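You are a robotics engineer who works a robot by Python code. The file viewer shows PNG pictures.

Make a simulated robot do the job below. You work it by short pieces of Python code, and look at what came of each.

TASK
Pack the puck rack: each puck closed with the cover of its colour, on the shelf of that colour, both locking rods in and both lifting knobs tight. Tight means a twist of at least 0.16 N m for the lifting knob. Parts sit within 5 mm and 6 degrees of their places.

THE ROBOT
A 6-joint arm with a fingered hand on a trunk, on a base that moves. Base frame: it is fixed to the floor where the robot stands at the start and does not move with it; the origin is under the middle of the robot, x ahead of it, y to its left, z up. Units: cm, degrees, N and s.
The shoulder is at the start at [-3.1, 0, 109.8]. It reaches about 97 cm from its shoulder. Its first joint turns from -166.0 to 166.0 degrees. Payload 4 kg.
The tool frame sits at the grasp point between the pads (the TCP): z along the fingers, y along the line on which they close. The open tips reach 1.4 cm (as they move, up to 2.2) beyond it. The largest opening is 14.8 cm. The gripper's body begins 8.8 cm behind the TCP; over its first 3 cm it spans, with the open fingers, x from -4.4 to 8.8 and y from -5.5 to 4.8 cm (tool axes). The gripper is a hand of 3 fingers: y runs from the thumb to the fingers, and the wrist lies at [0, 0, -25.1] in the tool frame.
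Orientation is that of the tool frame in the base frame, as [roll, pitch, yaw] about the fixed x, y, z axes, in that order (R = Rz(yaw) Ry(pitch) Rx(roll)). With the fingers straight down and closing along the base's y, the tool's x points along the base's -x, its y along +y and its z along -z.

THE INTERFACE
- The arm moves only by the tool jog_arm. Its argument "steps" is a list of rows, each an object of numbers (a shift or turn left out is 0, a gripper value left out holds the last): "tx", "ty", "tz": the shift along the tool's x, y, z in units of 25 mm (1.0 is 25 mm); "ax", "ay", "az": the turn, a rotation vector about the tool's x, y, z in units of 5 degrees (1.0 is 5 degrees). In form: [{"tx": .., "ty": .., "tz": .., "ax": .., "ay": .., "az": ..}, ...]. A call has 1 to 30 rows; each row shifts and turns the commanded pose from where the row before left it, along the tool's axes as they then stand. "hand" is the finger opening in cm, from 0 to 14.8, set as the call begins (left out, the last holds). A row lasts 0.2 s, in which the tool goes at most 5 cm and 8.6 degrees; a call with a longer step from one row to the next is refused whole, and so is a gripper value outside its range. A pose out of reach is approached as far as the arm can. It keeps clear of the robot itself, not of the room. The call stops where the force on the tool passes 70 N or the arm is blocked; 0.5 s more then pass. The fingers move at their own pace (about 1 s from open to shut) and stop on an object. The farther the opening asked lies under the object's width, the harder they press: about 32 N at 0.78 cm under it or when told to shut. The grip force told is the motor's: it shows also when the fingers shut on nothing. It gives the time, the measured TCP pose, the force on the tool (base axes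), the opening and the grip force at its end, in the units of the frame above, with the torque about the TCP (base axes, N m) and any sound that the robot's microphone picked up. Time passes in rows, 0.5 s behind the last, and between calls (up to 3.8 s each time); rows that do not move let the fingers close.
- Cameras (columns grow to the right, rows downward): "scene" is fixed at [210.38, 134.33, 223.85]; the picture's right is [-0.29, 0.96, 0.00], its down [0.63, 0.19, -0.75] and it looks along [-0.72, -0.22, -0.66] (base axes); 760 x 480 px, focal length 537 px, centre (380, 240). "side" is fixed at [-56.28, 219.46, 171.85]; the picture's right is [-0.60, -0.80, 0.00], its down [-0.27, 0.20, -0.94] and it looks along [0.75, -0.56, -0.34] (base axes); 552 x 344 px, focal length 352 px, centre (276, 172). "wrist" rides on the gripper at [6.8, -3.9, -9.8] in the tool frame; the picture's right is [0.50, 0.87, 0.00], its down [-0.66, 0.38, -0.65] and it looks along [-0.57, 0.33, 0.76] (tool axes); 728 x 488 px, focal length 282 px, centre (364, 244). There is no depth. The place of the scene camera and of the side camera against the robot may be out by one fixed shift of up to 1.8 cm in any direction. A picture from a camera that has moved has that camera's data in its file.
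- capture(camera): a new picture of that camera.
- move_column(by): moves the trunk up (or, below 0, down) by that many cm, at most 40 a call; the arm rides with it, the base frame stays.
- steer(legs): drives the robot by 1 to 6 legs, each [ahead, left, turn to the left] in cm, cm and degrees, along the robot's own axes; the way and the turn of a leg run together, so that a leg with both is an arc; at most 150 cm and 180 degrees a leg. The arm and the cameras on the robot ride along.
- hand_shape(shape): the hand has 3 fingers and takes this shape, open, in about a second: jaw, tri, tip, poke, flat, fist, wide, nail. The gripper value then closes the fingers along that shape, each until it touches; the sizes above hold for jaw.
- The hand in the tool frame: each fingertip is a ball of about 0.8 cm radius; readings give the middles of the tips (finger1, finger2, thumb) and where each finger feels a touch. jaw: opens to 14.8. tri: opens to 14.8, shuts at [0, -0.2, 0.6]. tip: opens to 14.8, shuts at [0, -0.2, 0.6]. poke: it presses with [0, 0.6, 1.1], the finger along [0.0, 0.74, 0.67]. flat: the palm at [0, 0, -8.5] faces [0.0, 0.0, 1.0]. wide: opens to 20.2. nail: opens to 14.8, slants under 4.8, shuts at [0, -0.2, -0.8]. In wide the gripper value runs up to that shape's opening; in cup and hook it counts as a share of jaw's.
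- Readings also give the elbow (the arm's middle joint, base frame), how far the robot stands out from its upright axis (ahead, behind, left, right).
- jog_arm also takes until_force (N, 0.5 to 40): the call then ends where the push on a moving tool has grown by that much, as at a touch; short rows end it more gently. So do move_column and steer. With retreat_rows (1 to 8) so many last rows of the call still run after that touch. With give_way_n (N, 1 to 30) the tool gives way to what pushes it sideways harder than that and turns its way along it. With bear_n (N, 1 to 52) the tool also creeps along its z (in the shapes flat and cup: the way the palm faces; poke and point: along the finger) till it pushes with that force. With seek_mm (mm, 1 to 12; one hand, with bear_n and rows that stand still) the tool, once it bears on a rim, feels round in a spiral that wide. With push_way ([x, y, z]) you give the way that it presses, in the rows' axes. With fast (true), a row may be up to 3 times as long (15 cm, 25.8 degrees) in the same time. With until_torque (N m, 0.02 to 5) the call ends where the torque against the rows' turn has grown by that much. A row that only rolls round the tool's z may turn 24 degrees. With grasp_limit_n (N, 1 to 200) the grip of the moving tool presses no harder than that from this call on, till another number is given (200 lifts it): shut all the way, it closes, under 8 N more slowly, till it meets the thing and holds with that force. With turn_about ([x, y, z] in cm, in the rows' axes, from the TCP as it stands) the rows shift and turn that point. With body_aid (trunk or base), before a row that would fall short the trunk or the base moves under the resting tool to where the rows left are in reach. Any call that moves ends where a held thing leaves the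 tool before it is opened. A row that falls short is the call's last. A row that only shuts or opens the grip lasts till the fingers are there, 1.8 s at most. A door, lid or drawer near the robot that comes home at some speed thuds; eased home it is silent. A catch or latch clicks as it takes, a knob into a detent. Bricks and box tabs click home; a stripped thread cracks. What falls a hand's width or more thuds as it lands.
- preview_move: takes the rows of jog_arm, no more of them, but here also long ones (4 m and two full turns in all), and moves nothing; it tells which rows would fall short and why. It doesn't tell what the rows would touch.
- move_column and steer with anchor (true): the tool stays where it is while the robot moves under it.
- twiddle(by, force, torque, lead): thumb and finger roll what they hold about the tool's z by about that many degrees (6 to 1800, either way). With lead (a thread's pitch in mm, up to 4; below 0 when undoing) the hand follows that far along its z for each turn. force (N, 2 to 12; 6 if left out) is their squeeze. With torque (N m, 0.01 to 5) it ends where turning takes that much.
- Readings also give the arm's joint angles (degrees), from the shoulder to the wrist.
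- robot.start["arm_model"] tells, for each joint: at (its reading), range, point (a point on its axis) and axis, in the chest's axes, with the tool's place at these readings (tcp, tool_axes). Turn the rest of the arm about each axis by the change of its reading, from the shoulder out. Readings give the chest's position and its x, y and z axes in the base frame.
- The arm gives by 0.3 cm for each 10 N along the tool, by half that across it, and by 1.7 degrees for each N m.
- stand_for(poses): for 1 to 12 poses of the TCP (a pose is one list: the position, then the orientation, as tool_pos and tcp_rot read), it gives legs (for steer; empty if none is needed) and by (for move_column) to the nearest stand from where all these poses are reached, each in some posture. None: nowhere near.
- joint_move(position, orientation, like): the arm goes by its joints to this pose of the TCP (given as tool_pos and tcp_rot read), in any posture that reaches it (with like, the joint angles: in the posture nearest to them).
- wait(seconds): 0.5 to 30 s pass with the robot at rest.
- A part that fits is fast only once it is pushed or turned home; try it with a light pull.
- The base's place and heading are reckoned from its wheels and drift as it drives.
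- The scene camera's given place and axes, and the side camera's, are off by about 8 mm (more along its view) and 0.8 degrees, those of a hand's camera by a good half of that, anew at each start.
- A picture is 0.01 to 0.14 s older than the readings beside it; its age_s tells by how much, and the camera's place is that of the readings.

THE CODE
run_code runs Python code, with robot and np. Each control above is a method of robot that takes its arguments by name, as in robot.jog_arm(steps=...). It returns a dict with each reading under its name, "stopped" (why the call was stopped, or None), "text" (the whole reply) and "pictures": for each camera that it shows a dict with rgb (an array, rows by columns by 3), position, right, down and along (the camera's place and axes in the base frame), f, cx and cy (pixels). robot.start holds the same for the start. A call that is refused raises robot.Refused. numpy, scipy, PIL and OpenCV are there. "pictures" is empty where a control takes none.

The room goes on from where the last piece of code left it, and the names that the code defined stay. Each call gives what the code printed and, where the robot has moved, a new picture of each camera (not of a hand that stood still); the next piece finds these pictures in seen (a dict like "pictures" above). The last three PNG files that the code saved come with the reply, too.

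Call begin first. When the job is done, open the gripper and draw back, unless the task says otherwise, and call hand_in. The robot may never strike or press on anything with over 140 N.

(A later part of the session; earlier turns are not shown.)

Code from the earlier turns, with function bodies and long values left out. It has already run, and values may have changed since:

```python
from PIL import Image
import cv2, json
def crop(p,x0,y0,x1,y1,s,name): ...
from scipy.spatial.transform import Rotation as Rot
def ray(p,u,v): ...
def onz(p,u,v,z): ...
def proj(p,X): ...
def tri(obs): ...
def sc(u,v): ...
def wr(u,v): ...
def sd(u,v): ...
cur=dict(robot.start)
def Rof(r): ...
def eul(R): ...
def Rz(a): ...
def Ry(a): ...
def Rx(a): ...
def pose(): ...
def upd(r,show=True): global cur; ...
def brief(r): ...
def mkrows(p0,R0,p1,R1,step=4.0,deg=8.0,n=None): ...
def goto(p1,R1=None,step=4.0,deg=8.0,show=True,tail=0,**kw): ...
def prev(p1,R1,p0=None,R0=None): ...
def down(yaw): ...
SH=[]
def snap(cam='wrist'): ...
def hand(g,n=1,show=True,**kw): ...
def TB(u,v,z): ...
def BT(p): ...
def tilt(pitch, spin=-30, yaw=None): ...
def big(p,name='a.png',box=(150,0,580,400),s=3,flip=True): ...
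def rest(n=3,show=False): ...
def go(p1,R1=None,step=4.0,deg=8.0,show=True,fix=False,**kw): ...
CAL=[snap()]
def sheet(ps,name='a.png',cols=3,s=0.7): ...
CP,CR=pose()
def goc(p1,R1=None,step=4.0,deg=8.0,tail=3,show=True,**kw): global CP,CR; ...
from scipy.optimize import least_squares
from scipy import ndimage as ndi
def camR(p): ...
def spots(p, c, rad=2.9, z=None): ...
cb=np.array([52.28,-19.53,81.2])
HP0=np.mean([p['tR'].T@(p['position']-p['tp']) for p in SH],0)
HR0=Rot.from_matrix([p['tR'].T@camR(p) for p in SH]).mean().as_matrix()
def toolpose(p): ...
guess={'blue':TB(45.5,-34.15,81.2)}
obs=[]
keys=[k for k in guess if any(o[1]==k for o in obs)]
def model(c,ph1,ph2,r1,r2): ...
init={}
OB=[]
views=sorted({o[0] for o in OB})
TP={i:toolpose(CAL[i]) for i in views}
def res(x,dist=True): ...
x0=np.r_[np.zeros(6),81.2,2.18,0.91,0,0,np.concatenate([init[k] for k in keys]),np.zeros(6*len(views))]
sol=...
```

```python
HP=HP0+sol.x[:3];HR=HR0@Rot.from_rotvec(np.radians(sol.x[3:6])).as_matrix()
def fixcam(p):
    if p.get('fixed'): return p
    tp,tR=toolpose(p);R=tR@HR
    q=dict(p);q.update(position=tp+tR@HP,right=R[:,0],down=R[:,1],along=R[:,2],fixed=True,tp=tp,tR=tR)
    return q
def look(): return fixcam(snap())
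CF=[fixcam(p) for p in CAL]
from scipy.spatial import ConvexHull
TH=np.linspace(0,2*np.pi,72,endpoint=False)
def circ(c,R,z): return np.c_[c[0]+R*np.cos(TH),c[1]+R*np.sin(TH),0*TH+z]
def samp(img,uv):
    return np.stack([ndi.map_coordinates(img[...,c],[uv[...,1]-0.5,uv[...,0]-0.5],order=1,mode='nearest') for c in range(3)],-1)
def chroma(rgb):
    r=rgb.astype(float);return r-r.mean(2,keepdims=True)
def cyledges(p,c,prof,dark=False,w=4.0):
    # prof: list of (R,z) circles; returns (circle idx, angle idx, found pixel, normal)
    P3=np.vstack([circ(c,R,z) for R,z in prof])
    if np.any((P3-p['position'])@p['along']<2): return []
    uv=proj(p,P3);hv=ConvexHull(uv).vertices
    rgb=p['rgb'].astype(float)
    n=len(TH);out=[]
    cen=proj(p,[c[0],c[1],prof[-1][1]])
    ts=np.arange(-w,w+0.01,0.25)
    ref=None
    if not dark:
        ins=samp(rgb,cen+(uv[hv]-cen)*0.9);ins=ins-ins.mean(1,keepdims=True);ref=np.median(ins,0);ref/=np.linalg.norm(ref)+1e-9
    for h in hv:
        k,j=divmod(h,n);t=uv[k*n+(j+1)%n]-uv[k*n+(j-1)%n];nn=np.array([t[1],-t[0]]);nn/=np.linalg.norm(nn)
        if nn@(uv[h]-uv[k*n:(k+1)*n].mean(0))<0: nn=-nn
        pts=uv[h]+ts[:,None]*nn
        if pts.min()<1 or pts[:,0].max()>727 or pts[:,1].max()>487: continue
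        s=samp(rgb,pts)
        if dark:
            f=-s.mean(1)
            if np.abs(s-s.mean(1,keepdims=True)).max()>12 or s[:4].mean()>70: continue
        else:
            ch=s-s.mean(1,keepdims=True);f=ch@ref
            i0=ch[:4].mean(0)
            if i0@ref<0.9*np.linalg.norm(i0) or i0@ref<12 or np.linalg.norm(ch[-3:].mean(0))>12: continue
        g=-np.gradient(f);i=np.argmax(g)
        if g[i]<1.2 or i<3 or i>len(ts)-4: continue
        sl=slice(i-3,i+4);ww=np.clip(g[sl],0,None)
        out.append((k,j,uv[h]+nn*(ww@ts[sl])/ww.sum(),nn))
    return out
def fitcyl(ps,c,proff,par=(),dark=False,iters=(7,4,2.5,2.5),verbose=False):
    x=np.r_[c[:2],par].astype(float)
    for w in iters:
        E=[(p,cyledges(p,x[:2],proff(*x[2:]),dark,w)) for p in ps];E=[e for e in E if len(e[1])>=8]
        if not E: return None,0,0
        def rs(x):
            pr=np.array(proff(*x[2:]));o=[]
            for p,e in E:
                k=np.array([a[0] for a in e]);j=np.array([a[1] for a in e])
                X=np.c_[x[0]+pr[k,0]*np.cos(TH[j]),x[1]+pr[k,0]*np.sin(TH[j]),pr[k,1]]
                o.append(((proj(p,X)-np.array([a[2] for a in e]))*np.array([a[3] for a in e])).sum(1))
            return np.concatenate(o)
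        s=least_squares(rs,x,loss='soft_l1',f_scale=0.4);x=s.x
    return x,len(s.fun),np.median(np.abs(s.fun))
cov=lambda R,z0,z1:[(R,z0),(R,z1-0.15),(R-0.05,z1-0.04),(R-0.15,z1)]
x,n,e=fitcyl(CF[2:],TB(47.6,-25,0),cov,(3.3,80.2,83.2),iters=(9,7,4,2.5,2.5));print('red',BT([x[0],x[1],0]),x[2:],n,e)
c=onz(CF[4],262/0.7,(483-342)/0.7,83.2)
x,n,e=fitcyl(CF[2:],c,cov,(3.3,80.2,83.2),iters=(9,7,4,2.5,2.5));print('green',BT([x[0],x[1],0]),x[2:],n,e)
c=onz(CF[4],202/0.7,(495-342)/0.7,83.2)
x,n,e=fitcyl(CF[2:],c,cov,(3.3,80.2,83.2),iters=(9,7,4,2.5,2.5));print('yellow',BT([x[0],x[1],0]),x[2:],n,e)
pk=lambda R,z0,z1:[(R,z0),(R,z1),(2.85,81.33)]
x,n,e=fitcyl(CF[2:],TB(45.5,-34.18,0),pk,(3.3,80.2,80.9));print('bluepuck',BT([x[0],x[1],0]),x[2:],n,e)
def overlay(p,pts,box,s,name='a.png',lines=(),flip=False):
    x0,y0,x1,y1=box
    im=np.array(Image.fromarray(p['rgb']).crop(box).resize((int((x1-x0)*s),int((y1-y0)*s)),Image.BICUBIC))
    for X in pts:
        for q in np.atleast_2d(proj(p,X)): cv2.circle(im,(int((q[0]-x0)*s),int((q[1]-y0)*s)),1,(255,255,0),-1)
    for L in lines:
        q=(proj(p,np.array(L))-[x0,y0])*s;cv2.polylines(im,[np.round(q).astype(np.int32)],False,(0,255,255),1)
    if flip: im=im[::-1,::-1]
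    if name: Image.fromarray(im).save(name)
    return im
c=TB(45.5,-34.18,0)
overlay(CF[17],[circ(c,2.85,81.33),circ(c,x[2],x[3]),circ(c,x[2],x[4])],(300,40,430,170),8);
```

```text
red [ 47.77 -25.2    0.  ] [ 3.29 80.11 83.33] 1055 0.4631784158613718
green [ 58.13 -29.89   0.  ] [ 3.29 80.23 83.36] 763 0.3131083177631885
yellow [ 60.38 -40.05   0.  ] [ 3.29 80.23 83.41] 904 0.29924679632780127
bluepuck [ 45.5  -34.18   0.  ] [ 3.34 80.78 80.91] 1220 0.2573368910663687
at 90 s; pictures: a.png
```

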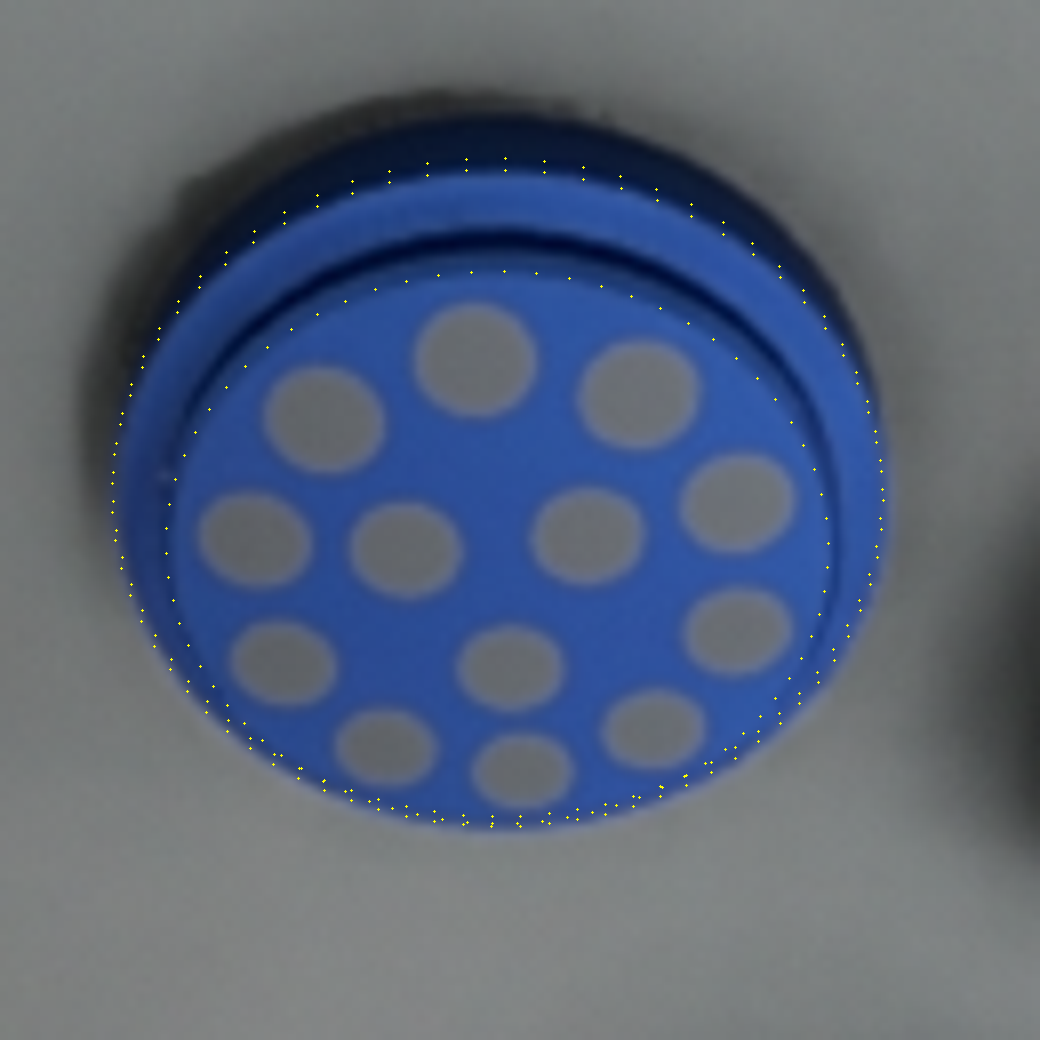

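```python
CP=CP+TB(0.22,0.03,-0.1)
RK=[]
goc(TB(44,-30,100),tilt(0,-60))
goc(TB(42,-27,104),tilt(0,40));RK.append(look())
goc(TB(42,-27,92),tilt(0,40));RK.append(look())
goc(TB(33,-24,100),tilt(0,10));RK.append(look())
goc(TB(28,-16,104),tilt(0,-30))
goc(TB(28,-2,104),tilt(0,-30));RK.append(look())
goc(TB(28,-2,94),tilt(0,-30));RK.append(look())
goc(TB(28,-2,114),tilt(0,-30));RK.append(look())
goc(TB(42,-2,114),tilt(0,-30));RK.append(look())
sheet(RK,cols=2,s=1)
```

```text
T [ 44.18 -30.13  99.91] err [ 0.18 -0.13 -0.09] [-0.19  0.12 -0.2 ] F [-0.5, -0.2, 0.1] gap 14.81 gf 0.0 q [17.7, 26.0, 0.0, 84.7, 2.9, 60.8, -65.3]  
T [ 42.04 -26.88 103.98] err [ 0.04  0.12 -0.02] [-0.37 -0.18 -0.4 ] F [0.3, -0.5, -0.5] gap 14.81 gf 0.0 q [16.1, 18.3, 0.0, 90.6, 2.5, 62.3, -163.2]  
T [ 42.25 -27.11  92.04] err [ 0.25 -0.11  0.04] [-0.22 -0.05 -0.4 ] F [0.5, 0.2, -0.1] gap 14.81 gf 0.1 q [15.7, 27.6, 0.0, 96.7, 3.0, 47.0, -163.7]  
T [ 32.86 -23.89  99.84] err [-0.14  0.11 -0.16] [-0.12  0.08 -0.3 ] F [-0.5, 0.3, 0.6] gap 14.81 gf 0.2 q [19.3, 8.9, 0.0, 112.9, 3.7, 49.9, -137.7]  
T [ 27.96 -16.   103.84] err [-0.04  0.   -0.16] [-0.09  0.05 -0.1 ] F [-0.4, 0.5, 0.2] gap 14.81 gf 0.1 q [13.3, -5.9, 0.0, 125.0, 2.4, 52.3, -91.0]  
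T [ 28.29  -1.98 104.02] err [0.29 0.02 0.02] [-0.09  0.05 -0.1 ] F [-0.6, -0.4, 1.0] gap 14.81 gf 0.1 q [-12.6, -11.6, 0.0, 131.0, -2.6, 52.1, -62.3]  
T [27.96 -1.74 93.88] err [-0.04  0.26 -0.12] [-0.04  0.14 -0.1 ] F [-0.6, -0.6, 0.5] gap 14.81 gf 0.0 q [-12.6, 0.3, 0.0, 139.3, -3.8, 32.0, -60.8]  
T [ 28.48  -1.97 113.98] err [ 0.48  0.03 -0.02] [-0.09  0.05 -0.1 ] F [-0.1, -0.2, -0.2] gap 14.81 gf 0.0 q [-13.5, -17.8, 0.0, 119.3, -2.3, 70.0, -62.3]  
T [ 42.37  -1.92 114.13] err [0.37 0.08 0.13] [-0.04  0.14 -0.1 ] F [-0.9, -0.2, -0.6] gap 14.81 gf 0.0 q [-14.6, 3.0, 0.0, 95.4, -2.4, 73.2, -61.3]
at 106 s; pictures: scene, wrist, side, a.png
```

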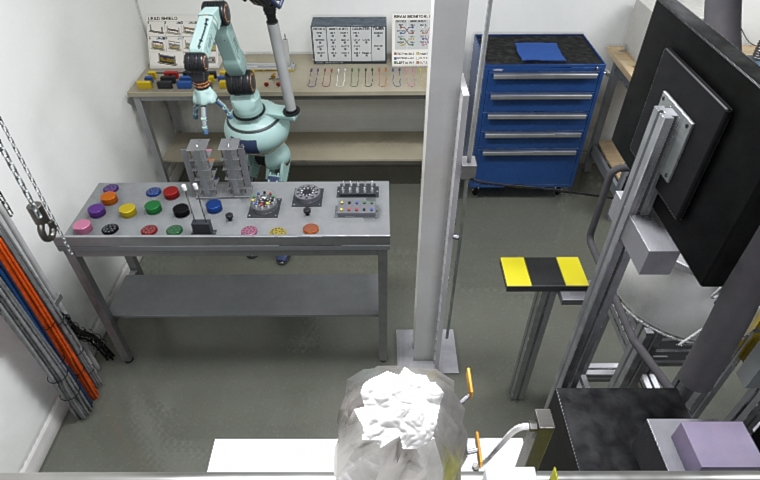

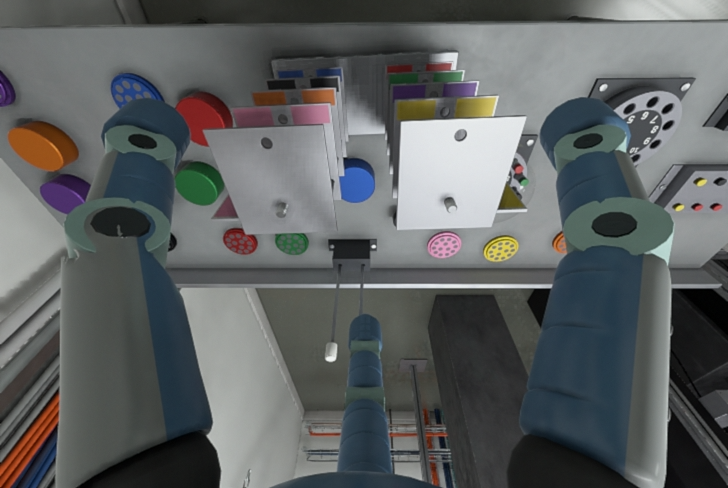

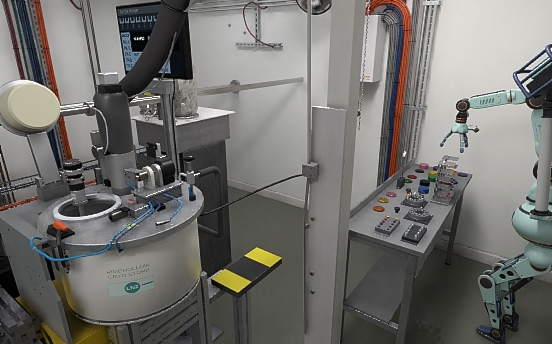

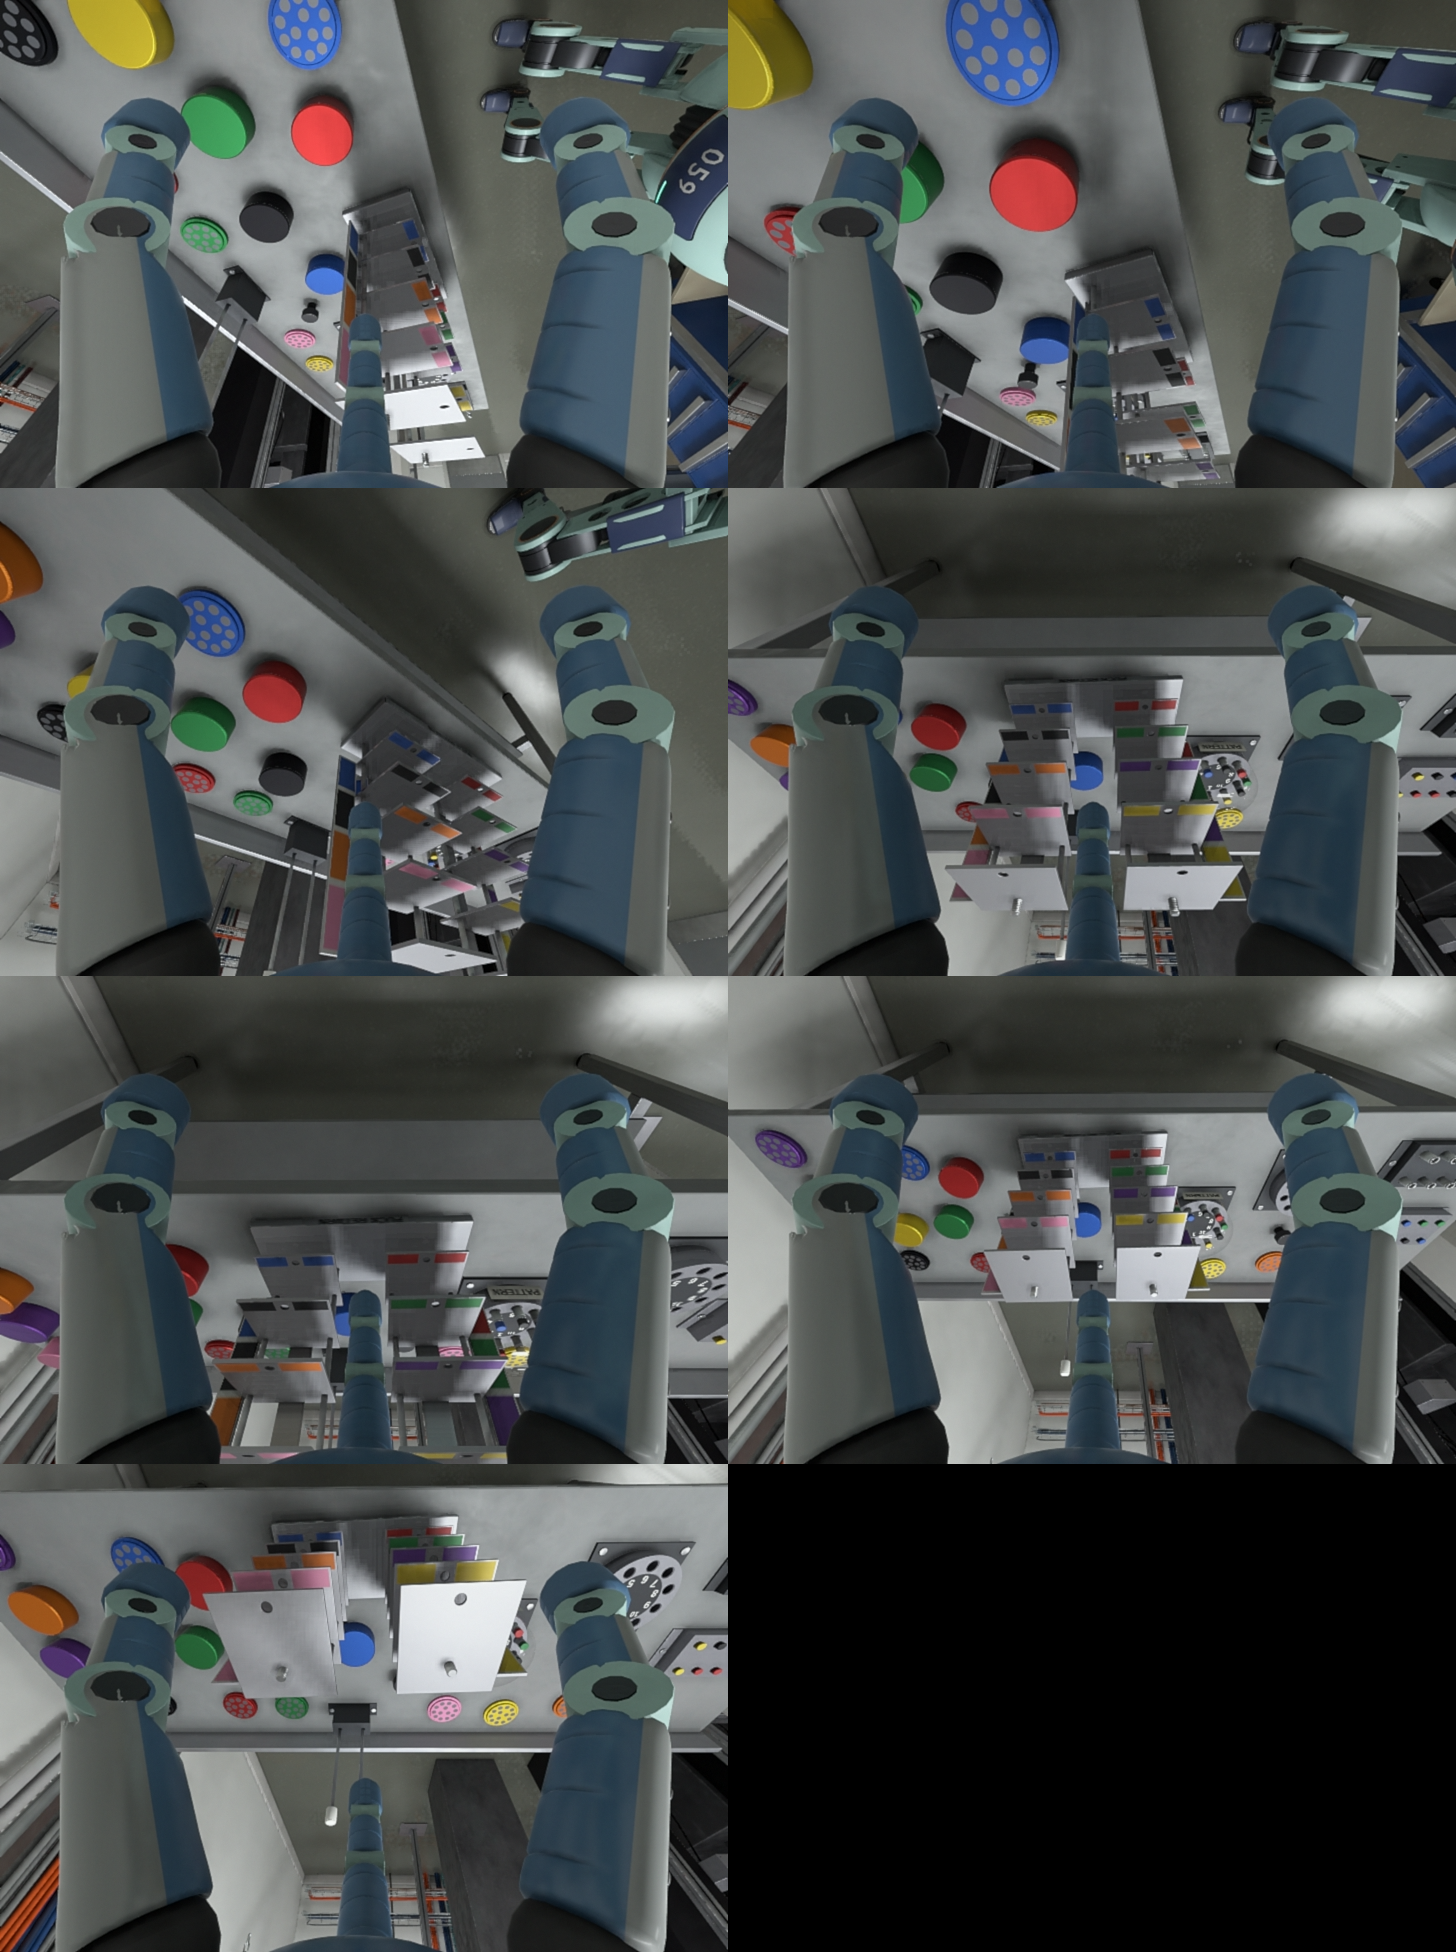

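```python
crop(RK[3],200,170,540,440,4,'a.png')
crop(RK[4],200,220,540,490,4,'b.png')
crop(RK[6],190,40,550,250,4,'c.png')
```

```text
at 106 s; pictures: a.png, b.png, c.png
```

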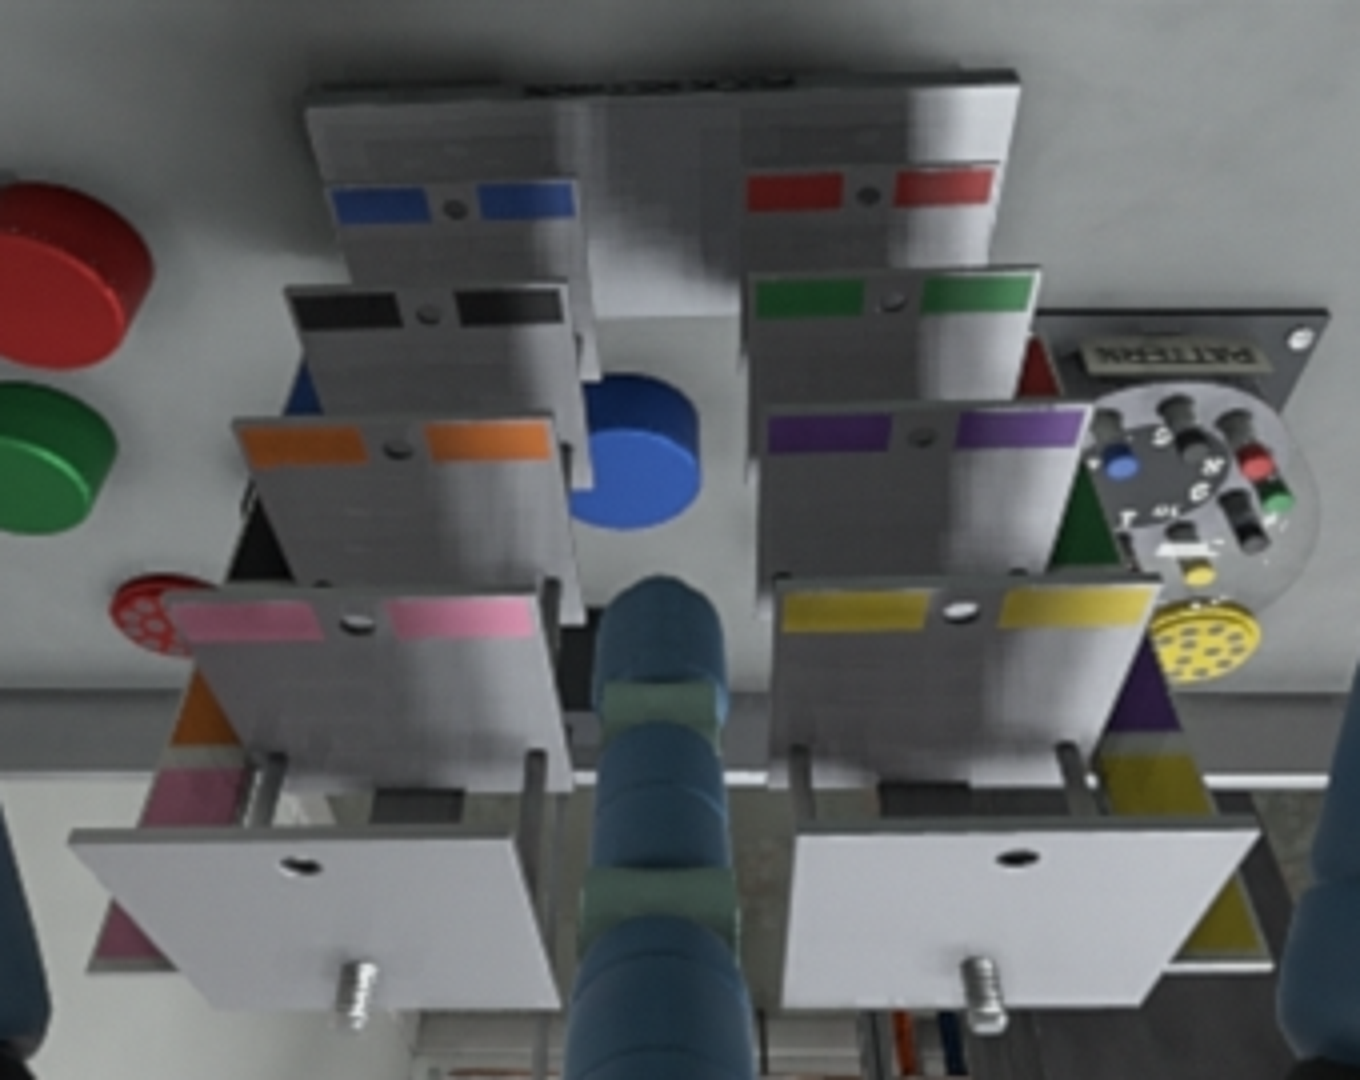

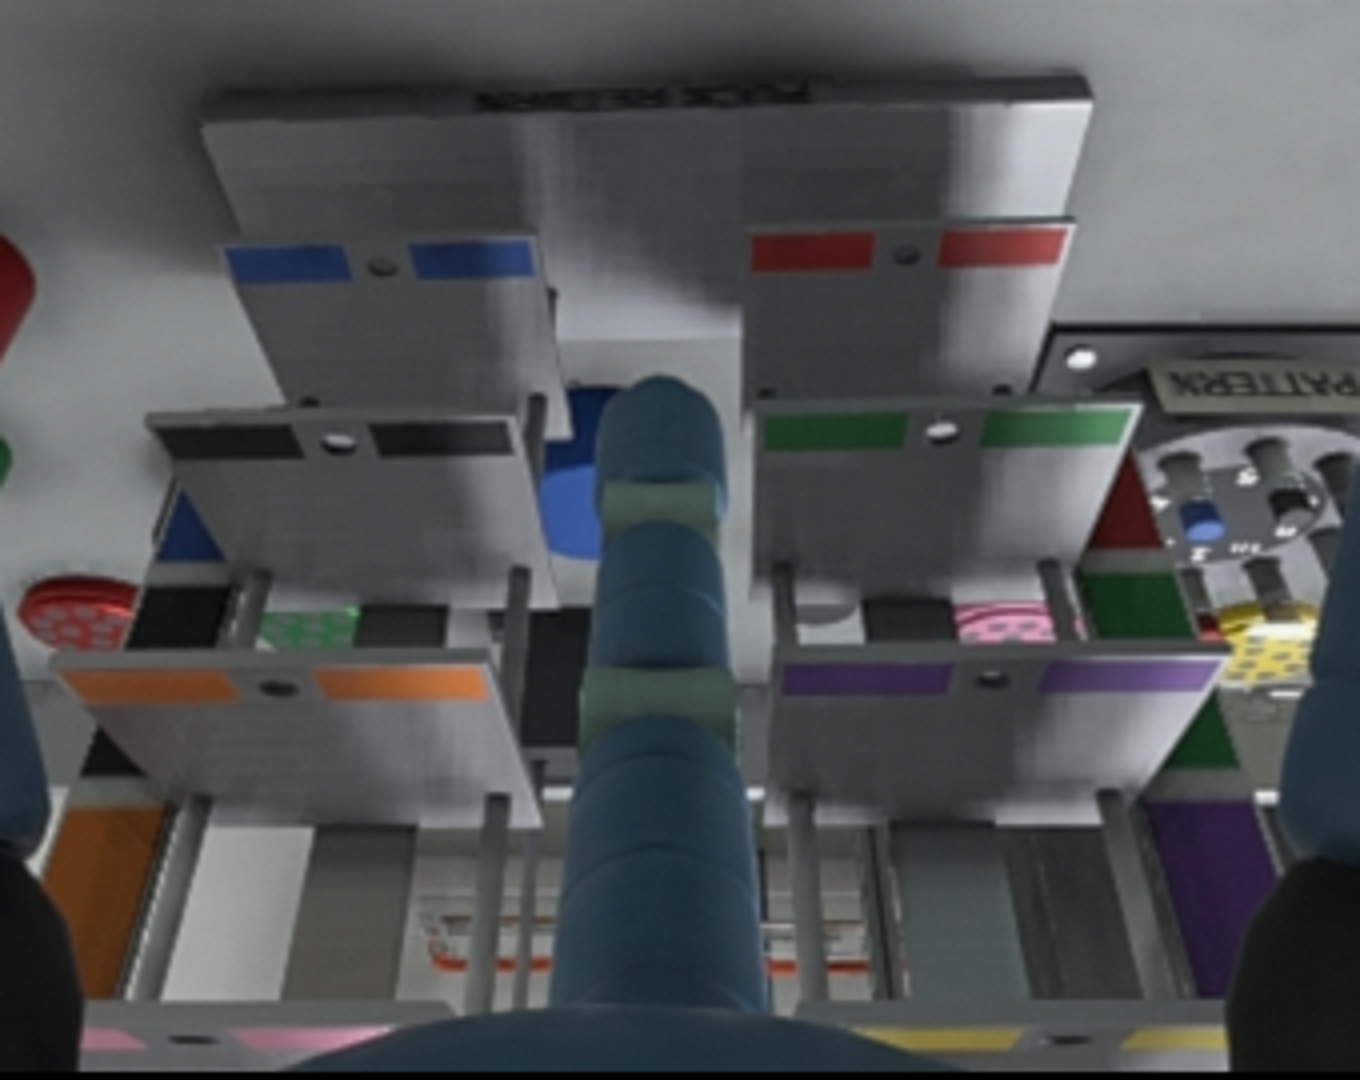

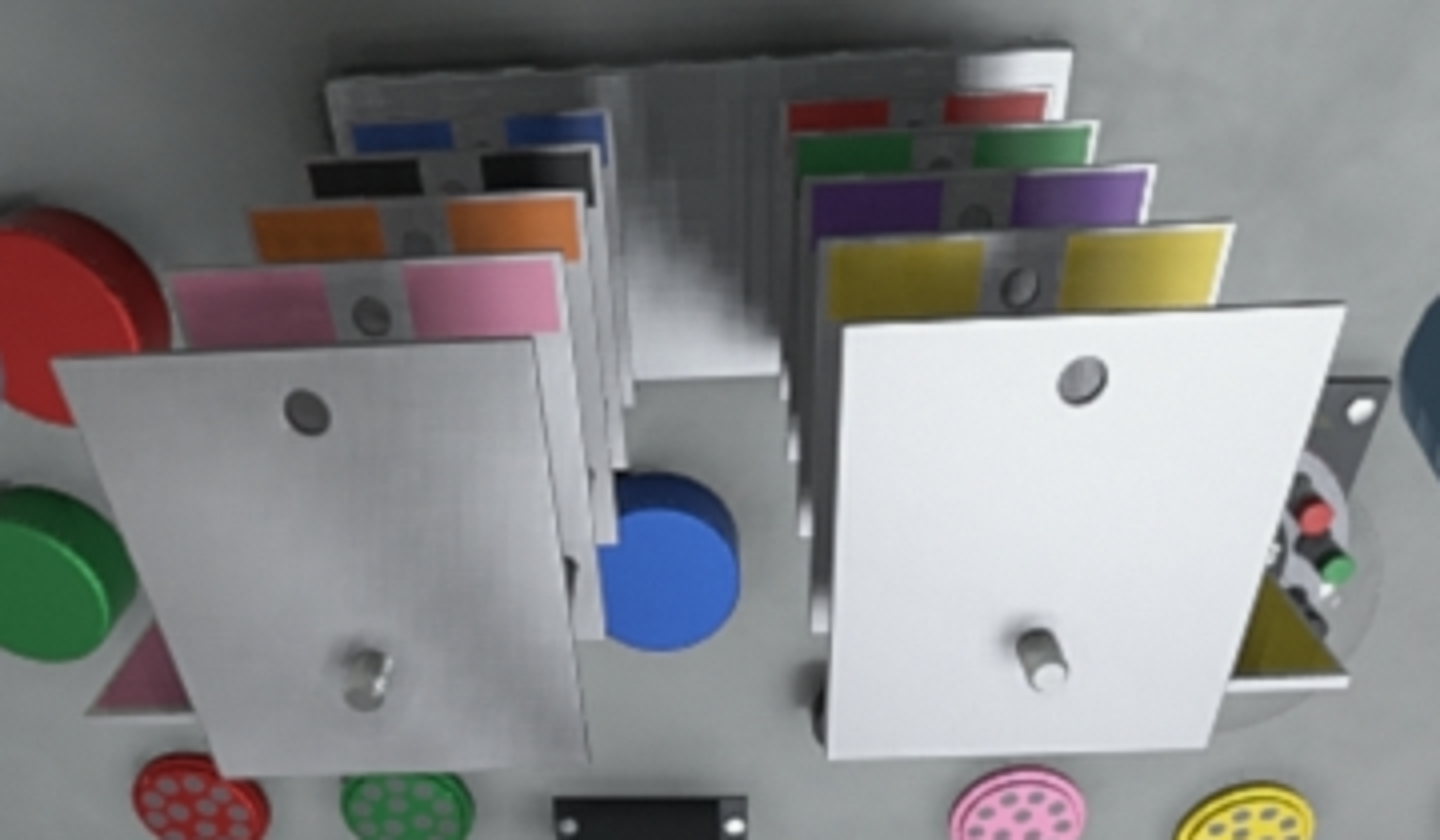

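```python
names=['x','y','yaw','d','z0','pitch','zt','f','b','w','xp','yp','xs','hs','bf','bw','bz']
r0=dict(x=TB(42,-1.7,0)[0],y=TB(42,-1.7,0)[1],yaw=18,d=13,z0=85,pitch=5,zt=105,f=0.8,b=8,w=3.9,xp=7,yp=3,xs=4,hs=1.5,bf=2,bw=11,bz=81)
def rpt(m,kind,s,k=0,o=0):
    z=m['zt'] if k==4 else m['z0']+k*m['pitch'];y=s*m['d']/2
    q={'hole':(0,y,z),'fc':(-m['f'],y+s*o*m['w'],z),'bc':(m['b'],y+s*o*m['w'],z),'post':(m['xp'],y+s*o*m['yp'],z),'stud':(m['xs'],y,m['zt']+o*m['hs']),'base':(-m['bf'],s*m['bw'],m['bz'])}[kind]
    return np.array([m['x'],m['y'],0])+Rz(m['yaw'])@np.array(q)
O=[]
def add(p,org,kind,s,k,o,u,v): O.append((p,kind,s,k,o,org[0]+u/4,org[1]+v/4))
A=(RK[3],(200,170));B=(RK[4],(200,220));C=(RK[6],(190,40))
for k,q in enumerate([(455,209),(429,313),(398,448),(358,623),(302,866)]): add(*A,'hole',-1,k,0,*q)
for k,q in enumerate([(868,195),(893,301),(922,436),(961,612),(1018,858)]): add(*A,'hole',1,k,0,*q)
for kind,s,o,q in [('fc',-1,1,(71,842)),('fc',-1,-1,(512,838)),('bc',-1,-1,(559,1007)),('bc',-1,1,(213,1010)),('fc',1,-1,(797,833)),('fc',1,1,(1260,831)),('bc',1,1,(1140,1005)),('bc',1,-1,(783,1006))]: add(*A,kind,s,4,o,*q)
for s,o,q in [(-1,1,(275,760)),(-1,-1,(535,756)),(1,-1,(799,752)),(1,1,(1068,748))]: add(*A,'post',s,3,o,*q)
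add(*A,'bc',-1,3,-1,572,792);add(*A,'bc',1,3,-1,768,788);add(*A,'base',-1,0,0,305,107);add(*A,'base',1,0,0,1021,87)
add(*A,'stud',-1,0,0,362,968);add(*A,'stud',1,0,0,979,963);add(*A,'stud',-1,0,1,353,1023);add(*A,'stud',1,0,1,990,1024)
for k,q in enumerate([(383,267),(339,442),(279,688),(193,1039)]): add(*B,'hole',-1,k,0,*q)
for k,q in enumerate([(905,254),(942,431),(992,679),(1066,1039)]): add(*B,'hole',1,k,0,*q)
for s,o,q in [(-1,1,(200,801)),(-1,-1,(497,798)),(1,-1,(801,797)),(1,1,(1110,794))]: add(*B,'post',s,2,o,*q)
add(*B,'bc',-1,2,-1,541,826);add(*B,'bc',1,2,-1,765,824);add(*B,'base',-1,0,0,202,124);add(*B,'base',1,0,0,1094,99)
add(*C,'hole',-1,3,0,371,316);add(*C,'hole',-1,4,0,307,412);add(*C,'hole',1,3,0,1020,287);add(*C,'hole',1,4,0,1082,380)
for kind,s,o,q in [('fc',-1,1,(54,360)),('fc',-1,-1,(533,341)),('bc',-1,-1,(588,765)),('bc',-1,1,(222,778)),('fc',1,-1,(843,327)),('fc',1,1,(1344,305)),('bc',1,1,(1206,747)),('bc',1,-1,(828,758))]: add(*C,kind,s,4,o,*q)
add(*C,'stud',-1,0,1,365,695);add(*C,'stud',1,0,1,1048,677);add(*C,'stud',1,0,0,1038,645)
def pert(p,e):
    q=dict(p);R=Rot.from_rotvec(np.radians(e[3:])).as_matrix()
    q.update(position=p['position']+e[:3],right=R@p['right'],down=R@p['down'],along=R@p['along']);return q
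def rs(x):
    m=dict(zip(names,x));e=x[len(names):].reshape(3,6)
    pp={id(a[0]):pert(a[0],e[i]) for i,a in enumerate((A,B,C))}
    return np.r_[np.concatenate([(proj(pp[id(p)],rpt(m,kind,s,k,o))-[u,v])/0.4 for p,kind,s,k,o,u,v in O]),(e/[.06,.06,.06,.12,.12,.12]).ravel()]
s=least_squares(rs,np.r_[[r0[n] for n in names],np.zeros(18)],loss='soft_l1')
RM=dict(zip(names,s.x));print({k:round(float(v),2) for k,v in RM.items()},np.sqrt(np.mean(s.fun**2))*0.4,BT([RM['x'],RM['y'],0]));print(s.x[len(names):].reshape(3,6))
# table front edge
for p,pts in [(RK[6],[(10,27),(400,23),(720,19)]),(CF[10],[(150,209),(500,208)])]:
    print([BT(onz(p,*q,80.12)) for q in pts])
```

```text
{'x': 40.62, 'y': 9.76, 'yaw': 18.88, 'd': 13.0, 'z0': 85.03, 'pitch': 5.02, 'zt': 105.07, 'f': 1.0, 'b': 7.81, 'w': 3.96, 'xp': 5.92, 'yp': 3.28, 'xs': 5.16, 'hs': 1.07, 'bf': 1.32, 'bw': 11.98, 'bz': 80.96} 0.36008793591974386 [41.72 -2.18  0.  ]
[[ 0.02 -0.05 -0.02 -0.08  0.11  0.01]
 [ 0.01  0.07 -0.01 -0.09  0.1   0.01]
 [-0.04 -0.    0.04 -0.01  0.09 -0.02]]
[array([ 37.38, -46.08,  80.12]), array([37.03,  2.18, 80.12]), array([36.68, 40.78, 80.12])]
[array([ 37.35, -14.49,  80.12]), array([ 37.53, -46.32,  80.12])]
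at 106 s; pictures: none, as the robot has not moved
```

```python
TC=dict(position=HP,right=HR[:,0],down=HR[:,1],along=HR[:,2],f=281.9,cx=364,cy=244)
def onplane(p,u,v,n,d):
    o,dd=ray(p,u,v);n=np.array(n,float);return o+dd*(d-o@n)/(dd@n)
er=np.array([np.cos(np.radians(30)),0.5,0]);et=np.array([0.5,-np.cos(np.radians(30)),0])
for off in (0.7,0.9,1.1):
  for nm,a,b in [('g7 knuckle',(137,222),(600,225)),('g7 dist',(246,186),(498,172)),('open knuckle',(120,221),(614,224)),('open dist',(141,141),(588,141))]:
    X=onplane(TC,*a,[1,0,0],off);Y=onplane(TC,*b,et,off)
    print(off,nm,'thumb r,z',-X[1].round(2),X[2].round(2),'f1',(Y@er).round(2),Y[2].round(2))
r=hand(8,n=4)
p=look()
q=dict(TC);q['rgb']=p['rgb']
tips=np.array(cur['fingertips'])
im=p['rgb'].copy();im=cv2.resize(im,None,fx=2,fy=2,interpolation=cv2.INTER_CUBIC)
for t in tips:
    uv=proj(TC,t);d=np.linalg.norm(t-HP);cv2.circle(im,(int(uv[0]*2),int(uv[1]*2)),int(0.8/d*281.9*2),(255,255,0),1)
Image.fromarray(im).save('a.png')
s=snap('scene');crop(s,160,50,250,150,8,'b.png')
s=snap('side');crop(s,430,90,500,160,10,'c.png')
```

```text
0.7 g7 knuckle thumb r,z 6.47 -4.47 f1 6.52 -4.57
0.7 g7 dist thumb r,z 4.93 -1.47 f1 5.49 -1.01
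0.7 open knuckle thumb r,z 6.73 -4.61 f1 6.73 -4.67
0.7 open dist thumb r,z 7.95 -1.55 f1 7.91 -1.44
0.9 g7 knuckle thumb r,z 6.39 -4.65 f1 6.43 -4.74
0.9 g7 dist thumb r,z 4.89 -1.75 f1 5.44 -1.3
0.9 open knuckle thumb r,z 6.64 -4.78 f1 6.64 -4.84
0.9 open dist thumb r,z 7.81 -1.82 f1 7.78 -1.71
1.1 g7 knuckle thumb r,z 6.3 -4.82 f1 6.34 -4.91
1.1 g7 dist thumb r,z 4.86 -2.02 f1 5.38 -1.58
1.1 open knuckle thumb r,z 6.54 -4.95 f1 6.54 -5.0
1.1 open dist thumb r,z 7.68 -2.09 f1 7.64 -1.99
gap 7.99 gf 0.0 tips [[4.11, 2.43, 0.64], [-4.17, 2.45, 0.6], [0.07, -4.84, 0.57]] F [-0.4, 0.4, 0.4] {} None
at 109 s; pictures: scene, wrist, side, a.png, b.png, c.png
```

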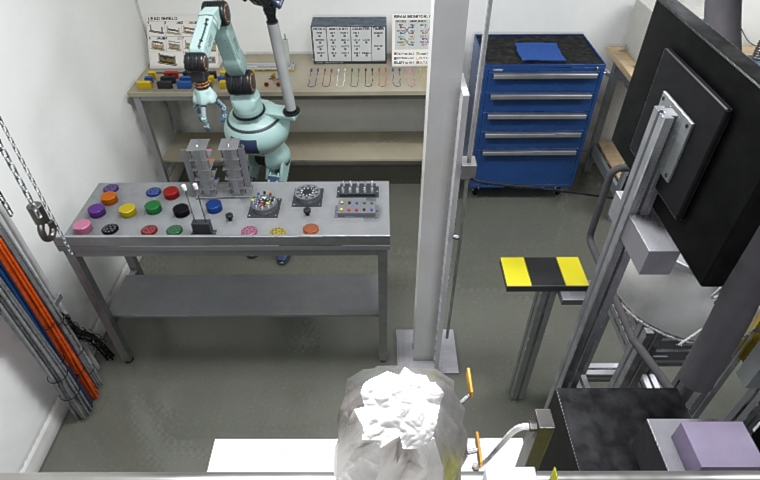

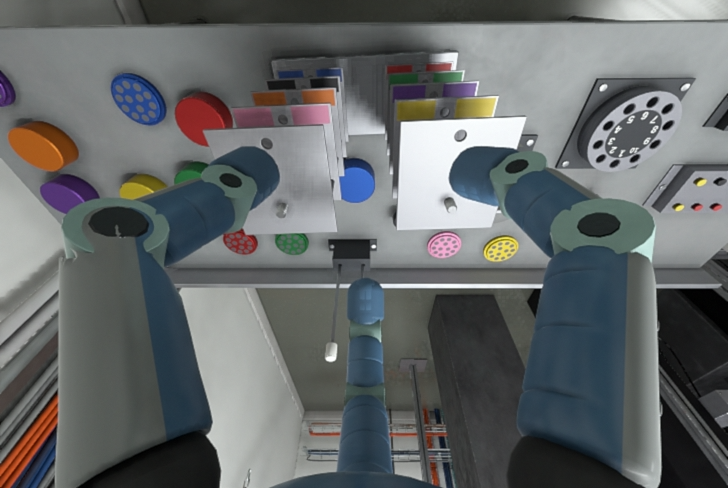

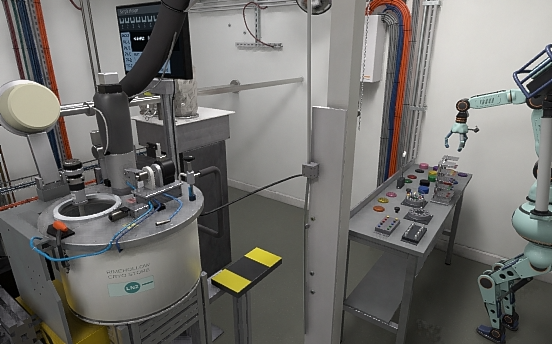

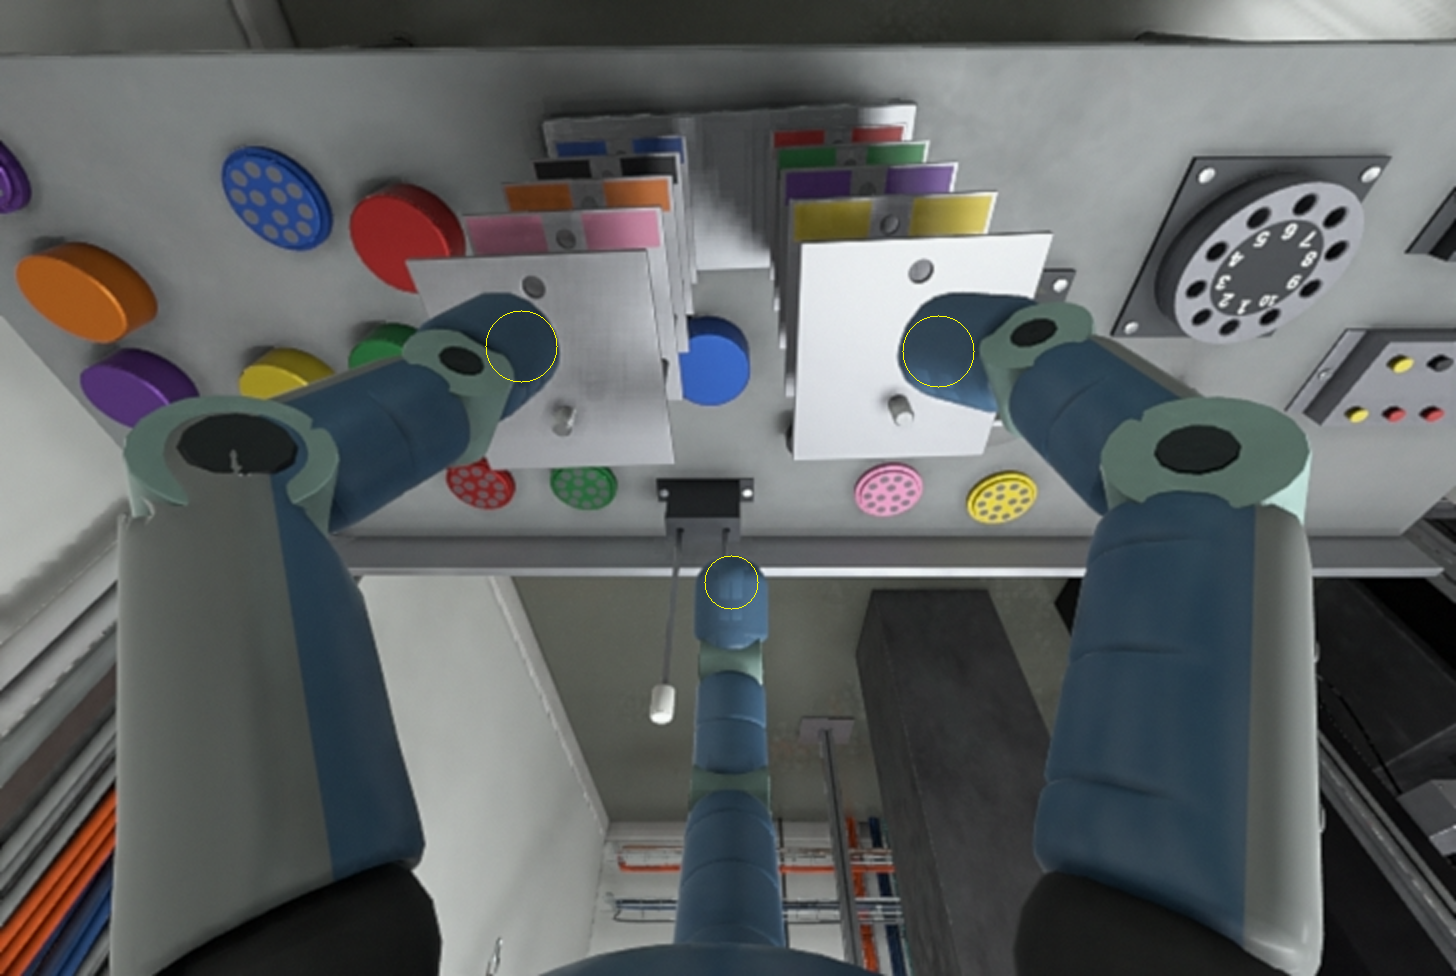

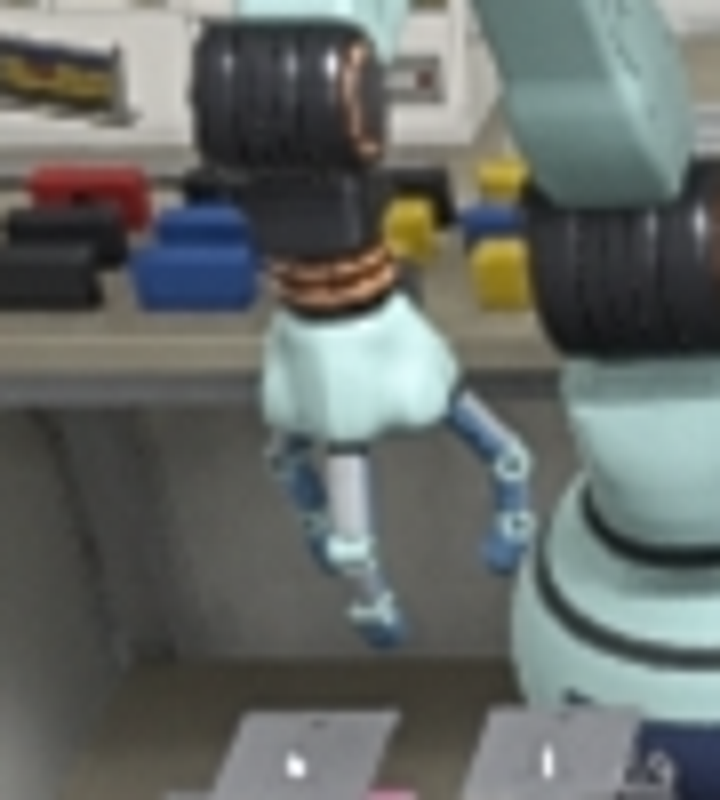

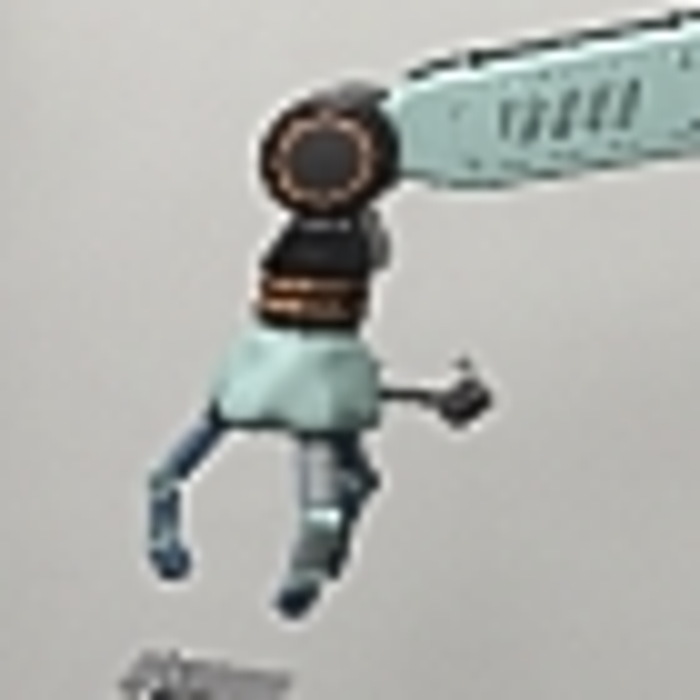

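```python
def sync():
    global CP,CR
    CP,CR=pose()
sync()
goc(TB(42,20,114),tilt(0,-30),hand=14.8);L1=look()
goc(TB(48,25,104),tilt(0,-30));L2=look()
goc(TB(42,20,114),tilt(0,-30))
goc(TB(34,-15,114),tilt(0,-30))
goc([20,-32,114],tilt(0,-70))
r=goc([2,-38,114],tilt(0,-90));print(r['stands out'])
sheet([L1,L2],cols=2,s=1)
s=snap('side');crop(s,400,80,552,344,4,'c.png')
```

```text
T [ 41.85  20.1  113.7 ] err [-0.15  0.1  -0.3 ] [-0.09  0.05 -0.1 ] F [0.4, -0.2, -0.6] gap 14.74 gf 0.1 q [-43.7, 10.3, 0.0, 88.9, -6.4, 74.6, -31.3]  
T [ 47.76  25.13 103.73] err [-0.24  0.13 -0.27] [-0.09  0.05 -0.1 ] F [0.0, 0.1, 0.1] gap 14.74 gf 0.1 q [-44.6, 25.8, 0.0, 81.9, -6.8, 66.2, -29.4]  
T [ 41.98  20.16 113.78] err [-0.02  0.16 -0.22] [-0.09  0.05 -0.1 ] F [0.1, 0.2, -0.4] gap 14.75 gf 0.1 q [-43.7, 10.3, 0.0, 88.6, -6.4, 74.8, -31.4]  
T [ 33.85 -15.12 113.82] err [-0.15 -0.12 -0.18] [ 0.05  0.09 -0.1 ] F [-0.2, -1.5, -0.2] gap 14.75 gf 0.0 q [7.9, -5.1, 0.0, 106.0, 1.3, 70.3, -84.7]  
T [  9.71 -36.09 113.69] err [-0.38  0.27 -0.31] [ 0.16 -0.15  0.2 ] F [0.3, -0.5, 1.0] gap 14.75 gf 0.1 q [60.9, -2.4, 0.0, 107.6, 8.4, 70.8, -99.9]  
T [ -9.11 -36.88 113.53] err [-0.24  0.12 -0.47] [ 0.1  0.2 -0.2] F [0.2, 0.2, -0.6] gap 14.75 gf 0.0 q [89.4, 0.6, 0.0, 109.3, 9.3, 70.4, -109.0]  
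[26.0, 29.3, 35.1, 44.8]
at 120 s; pictures: scene, wrist, side, a.png, c.png
```

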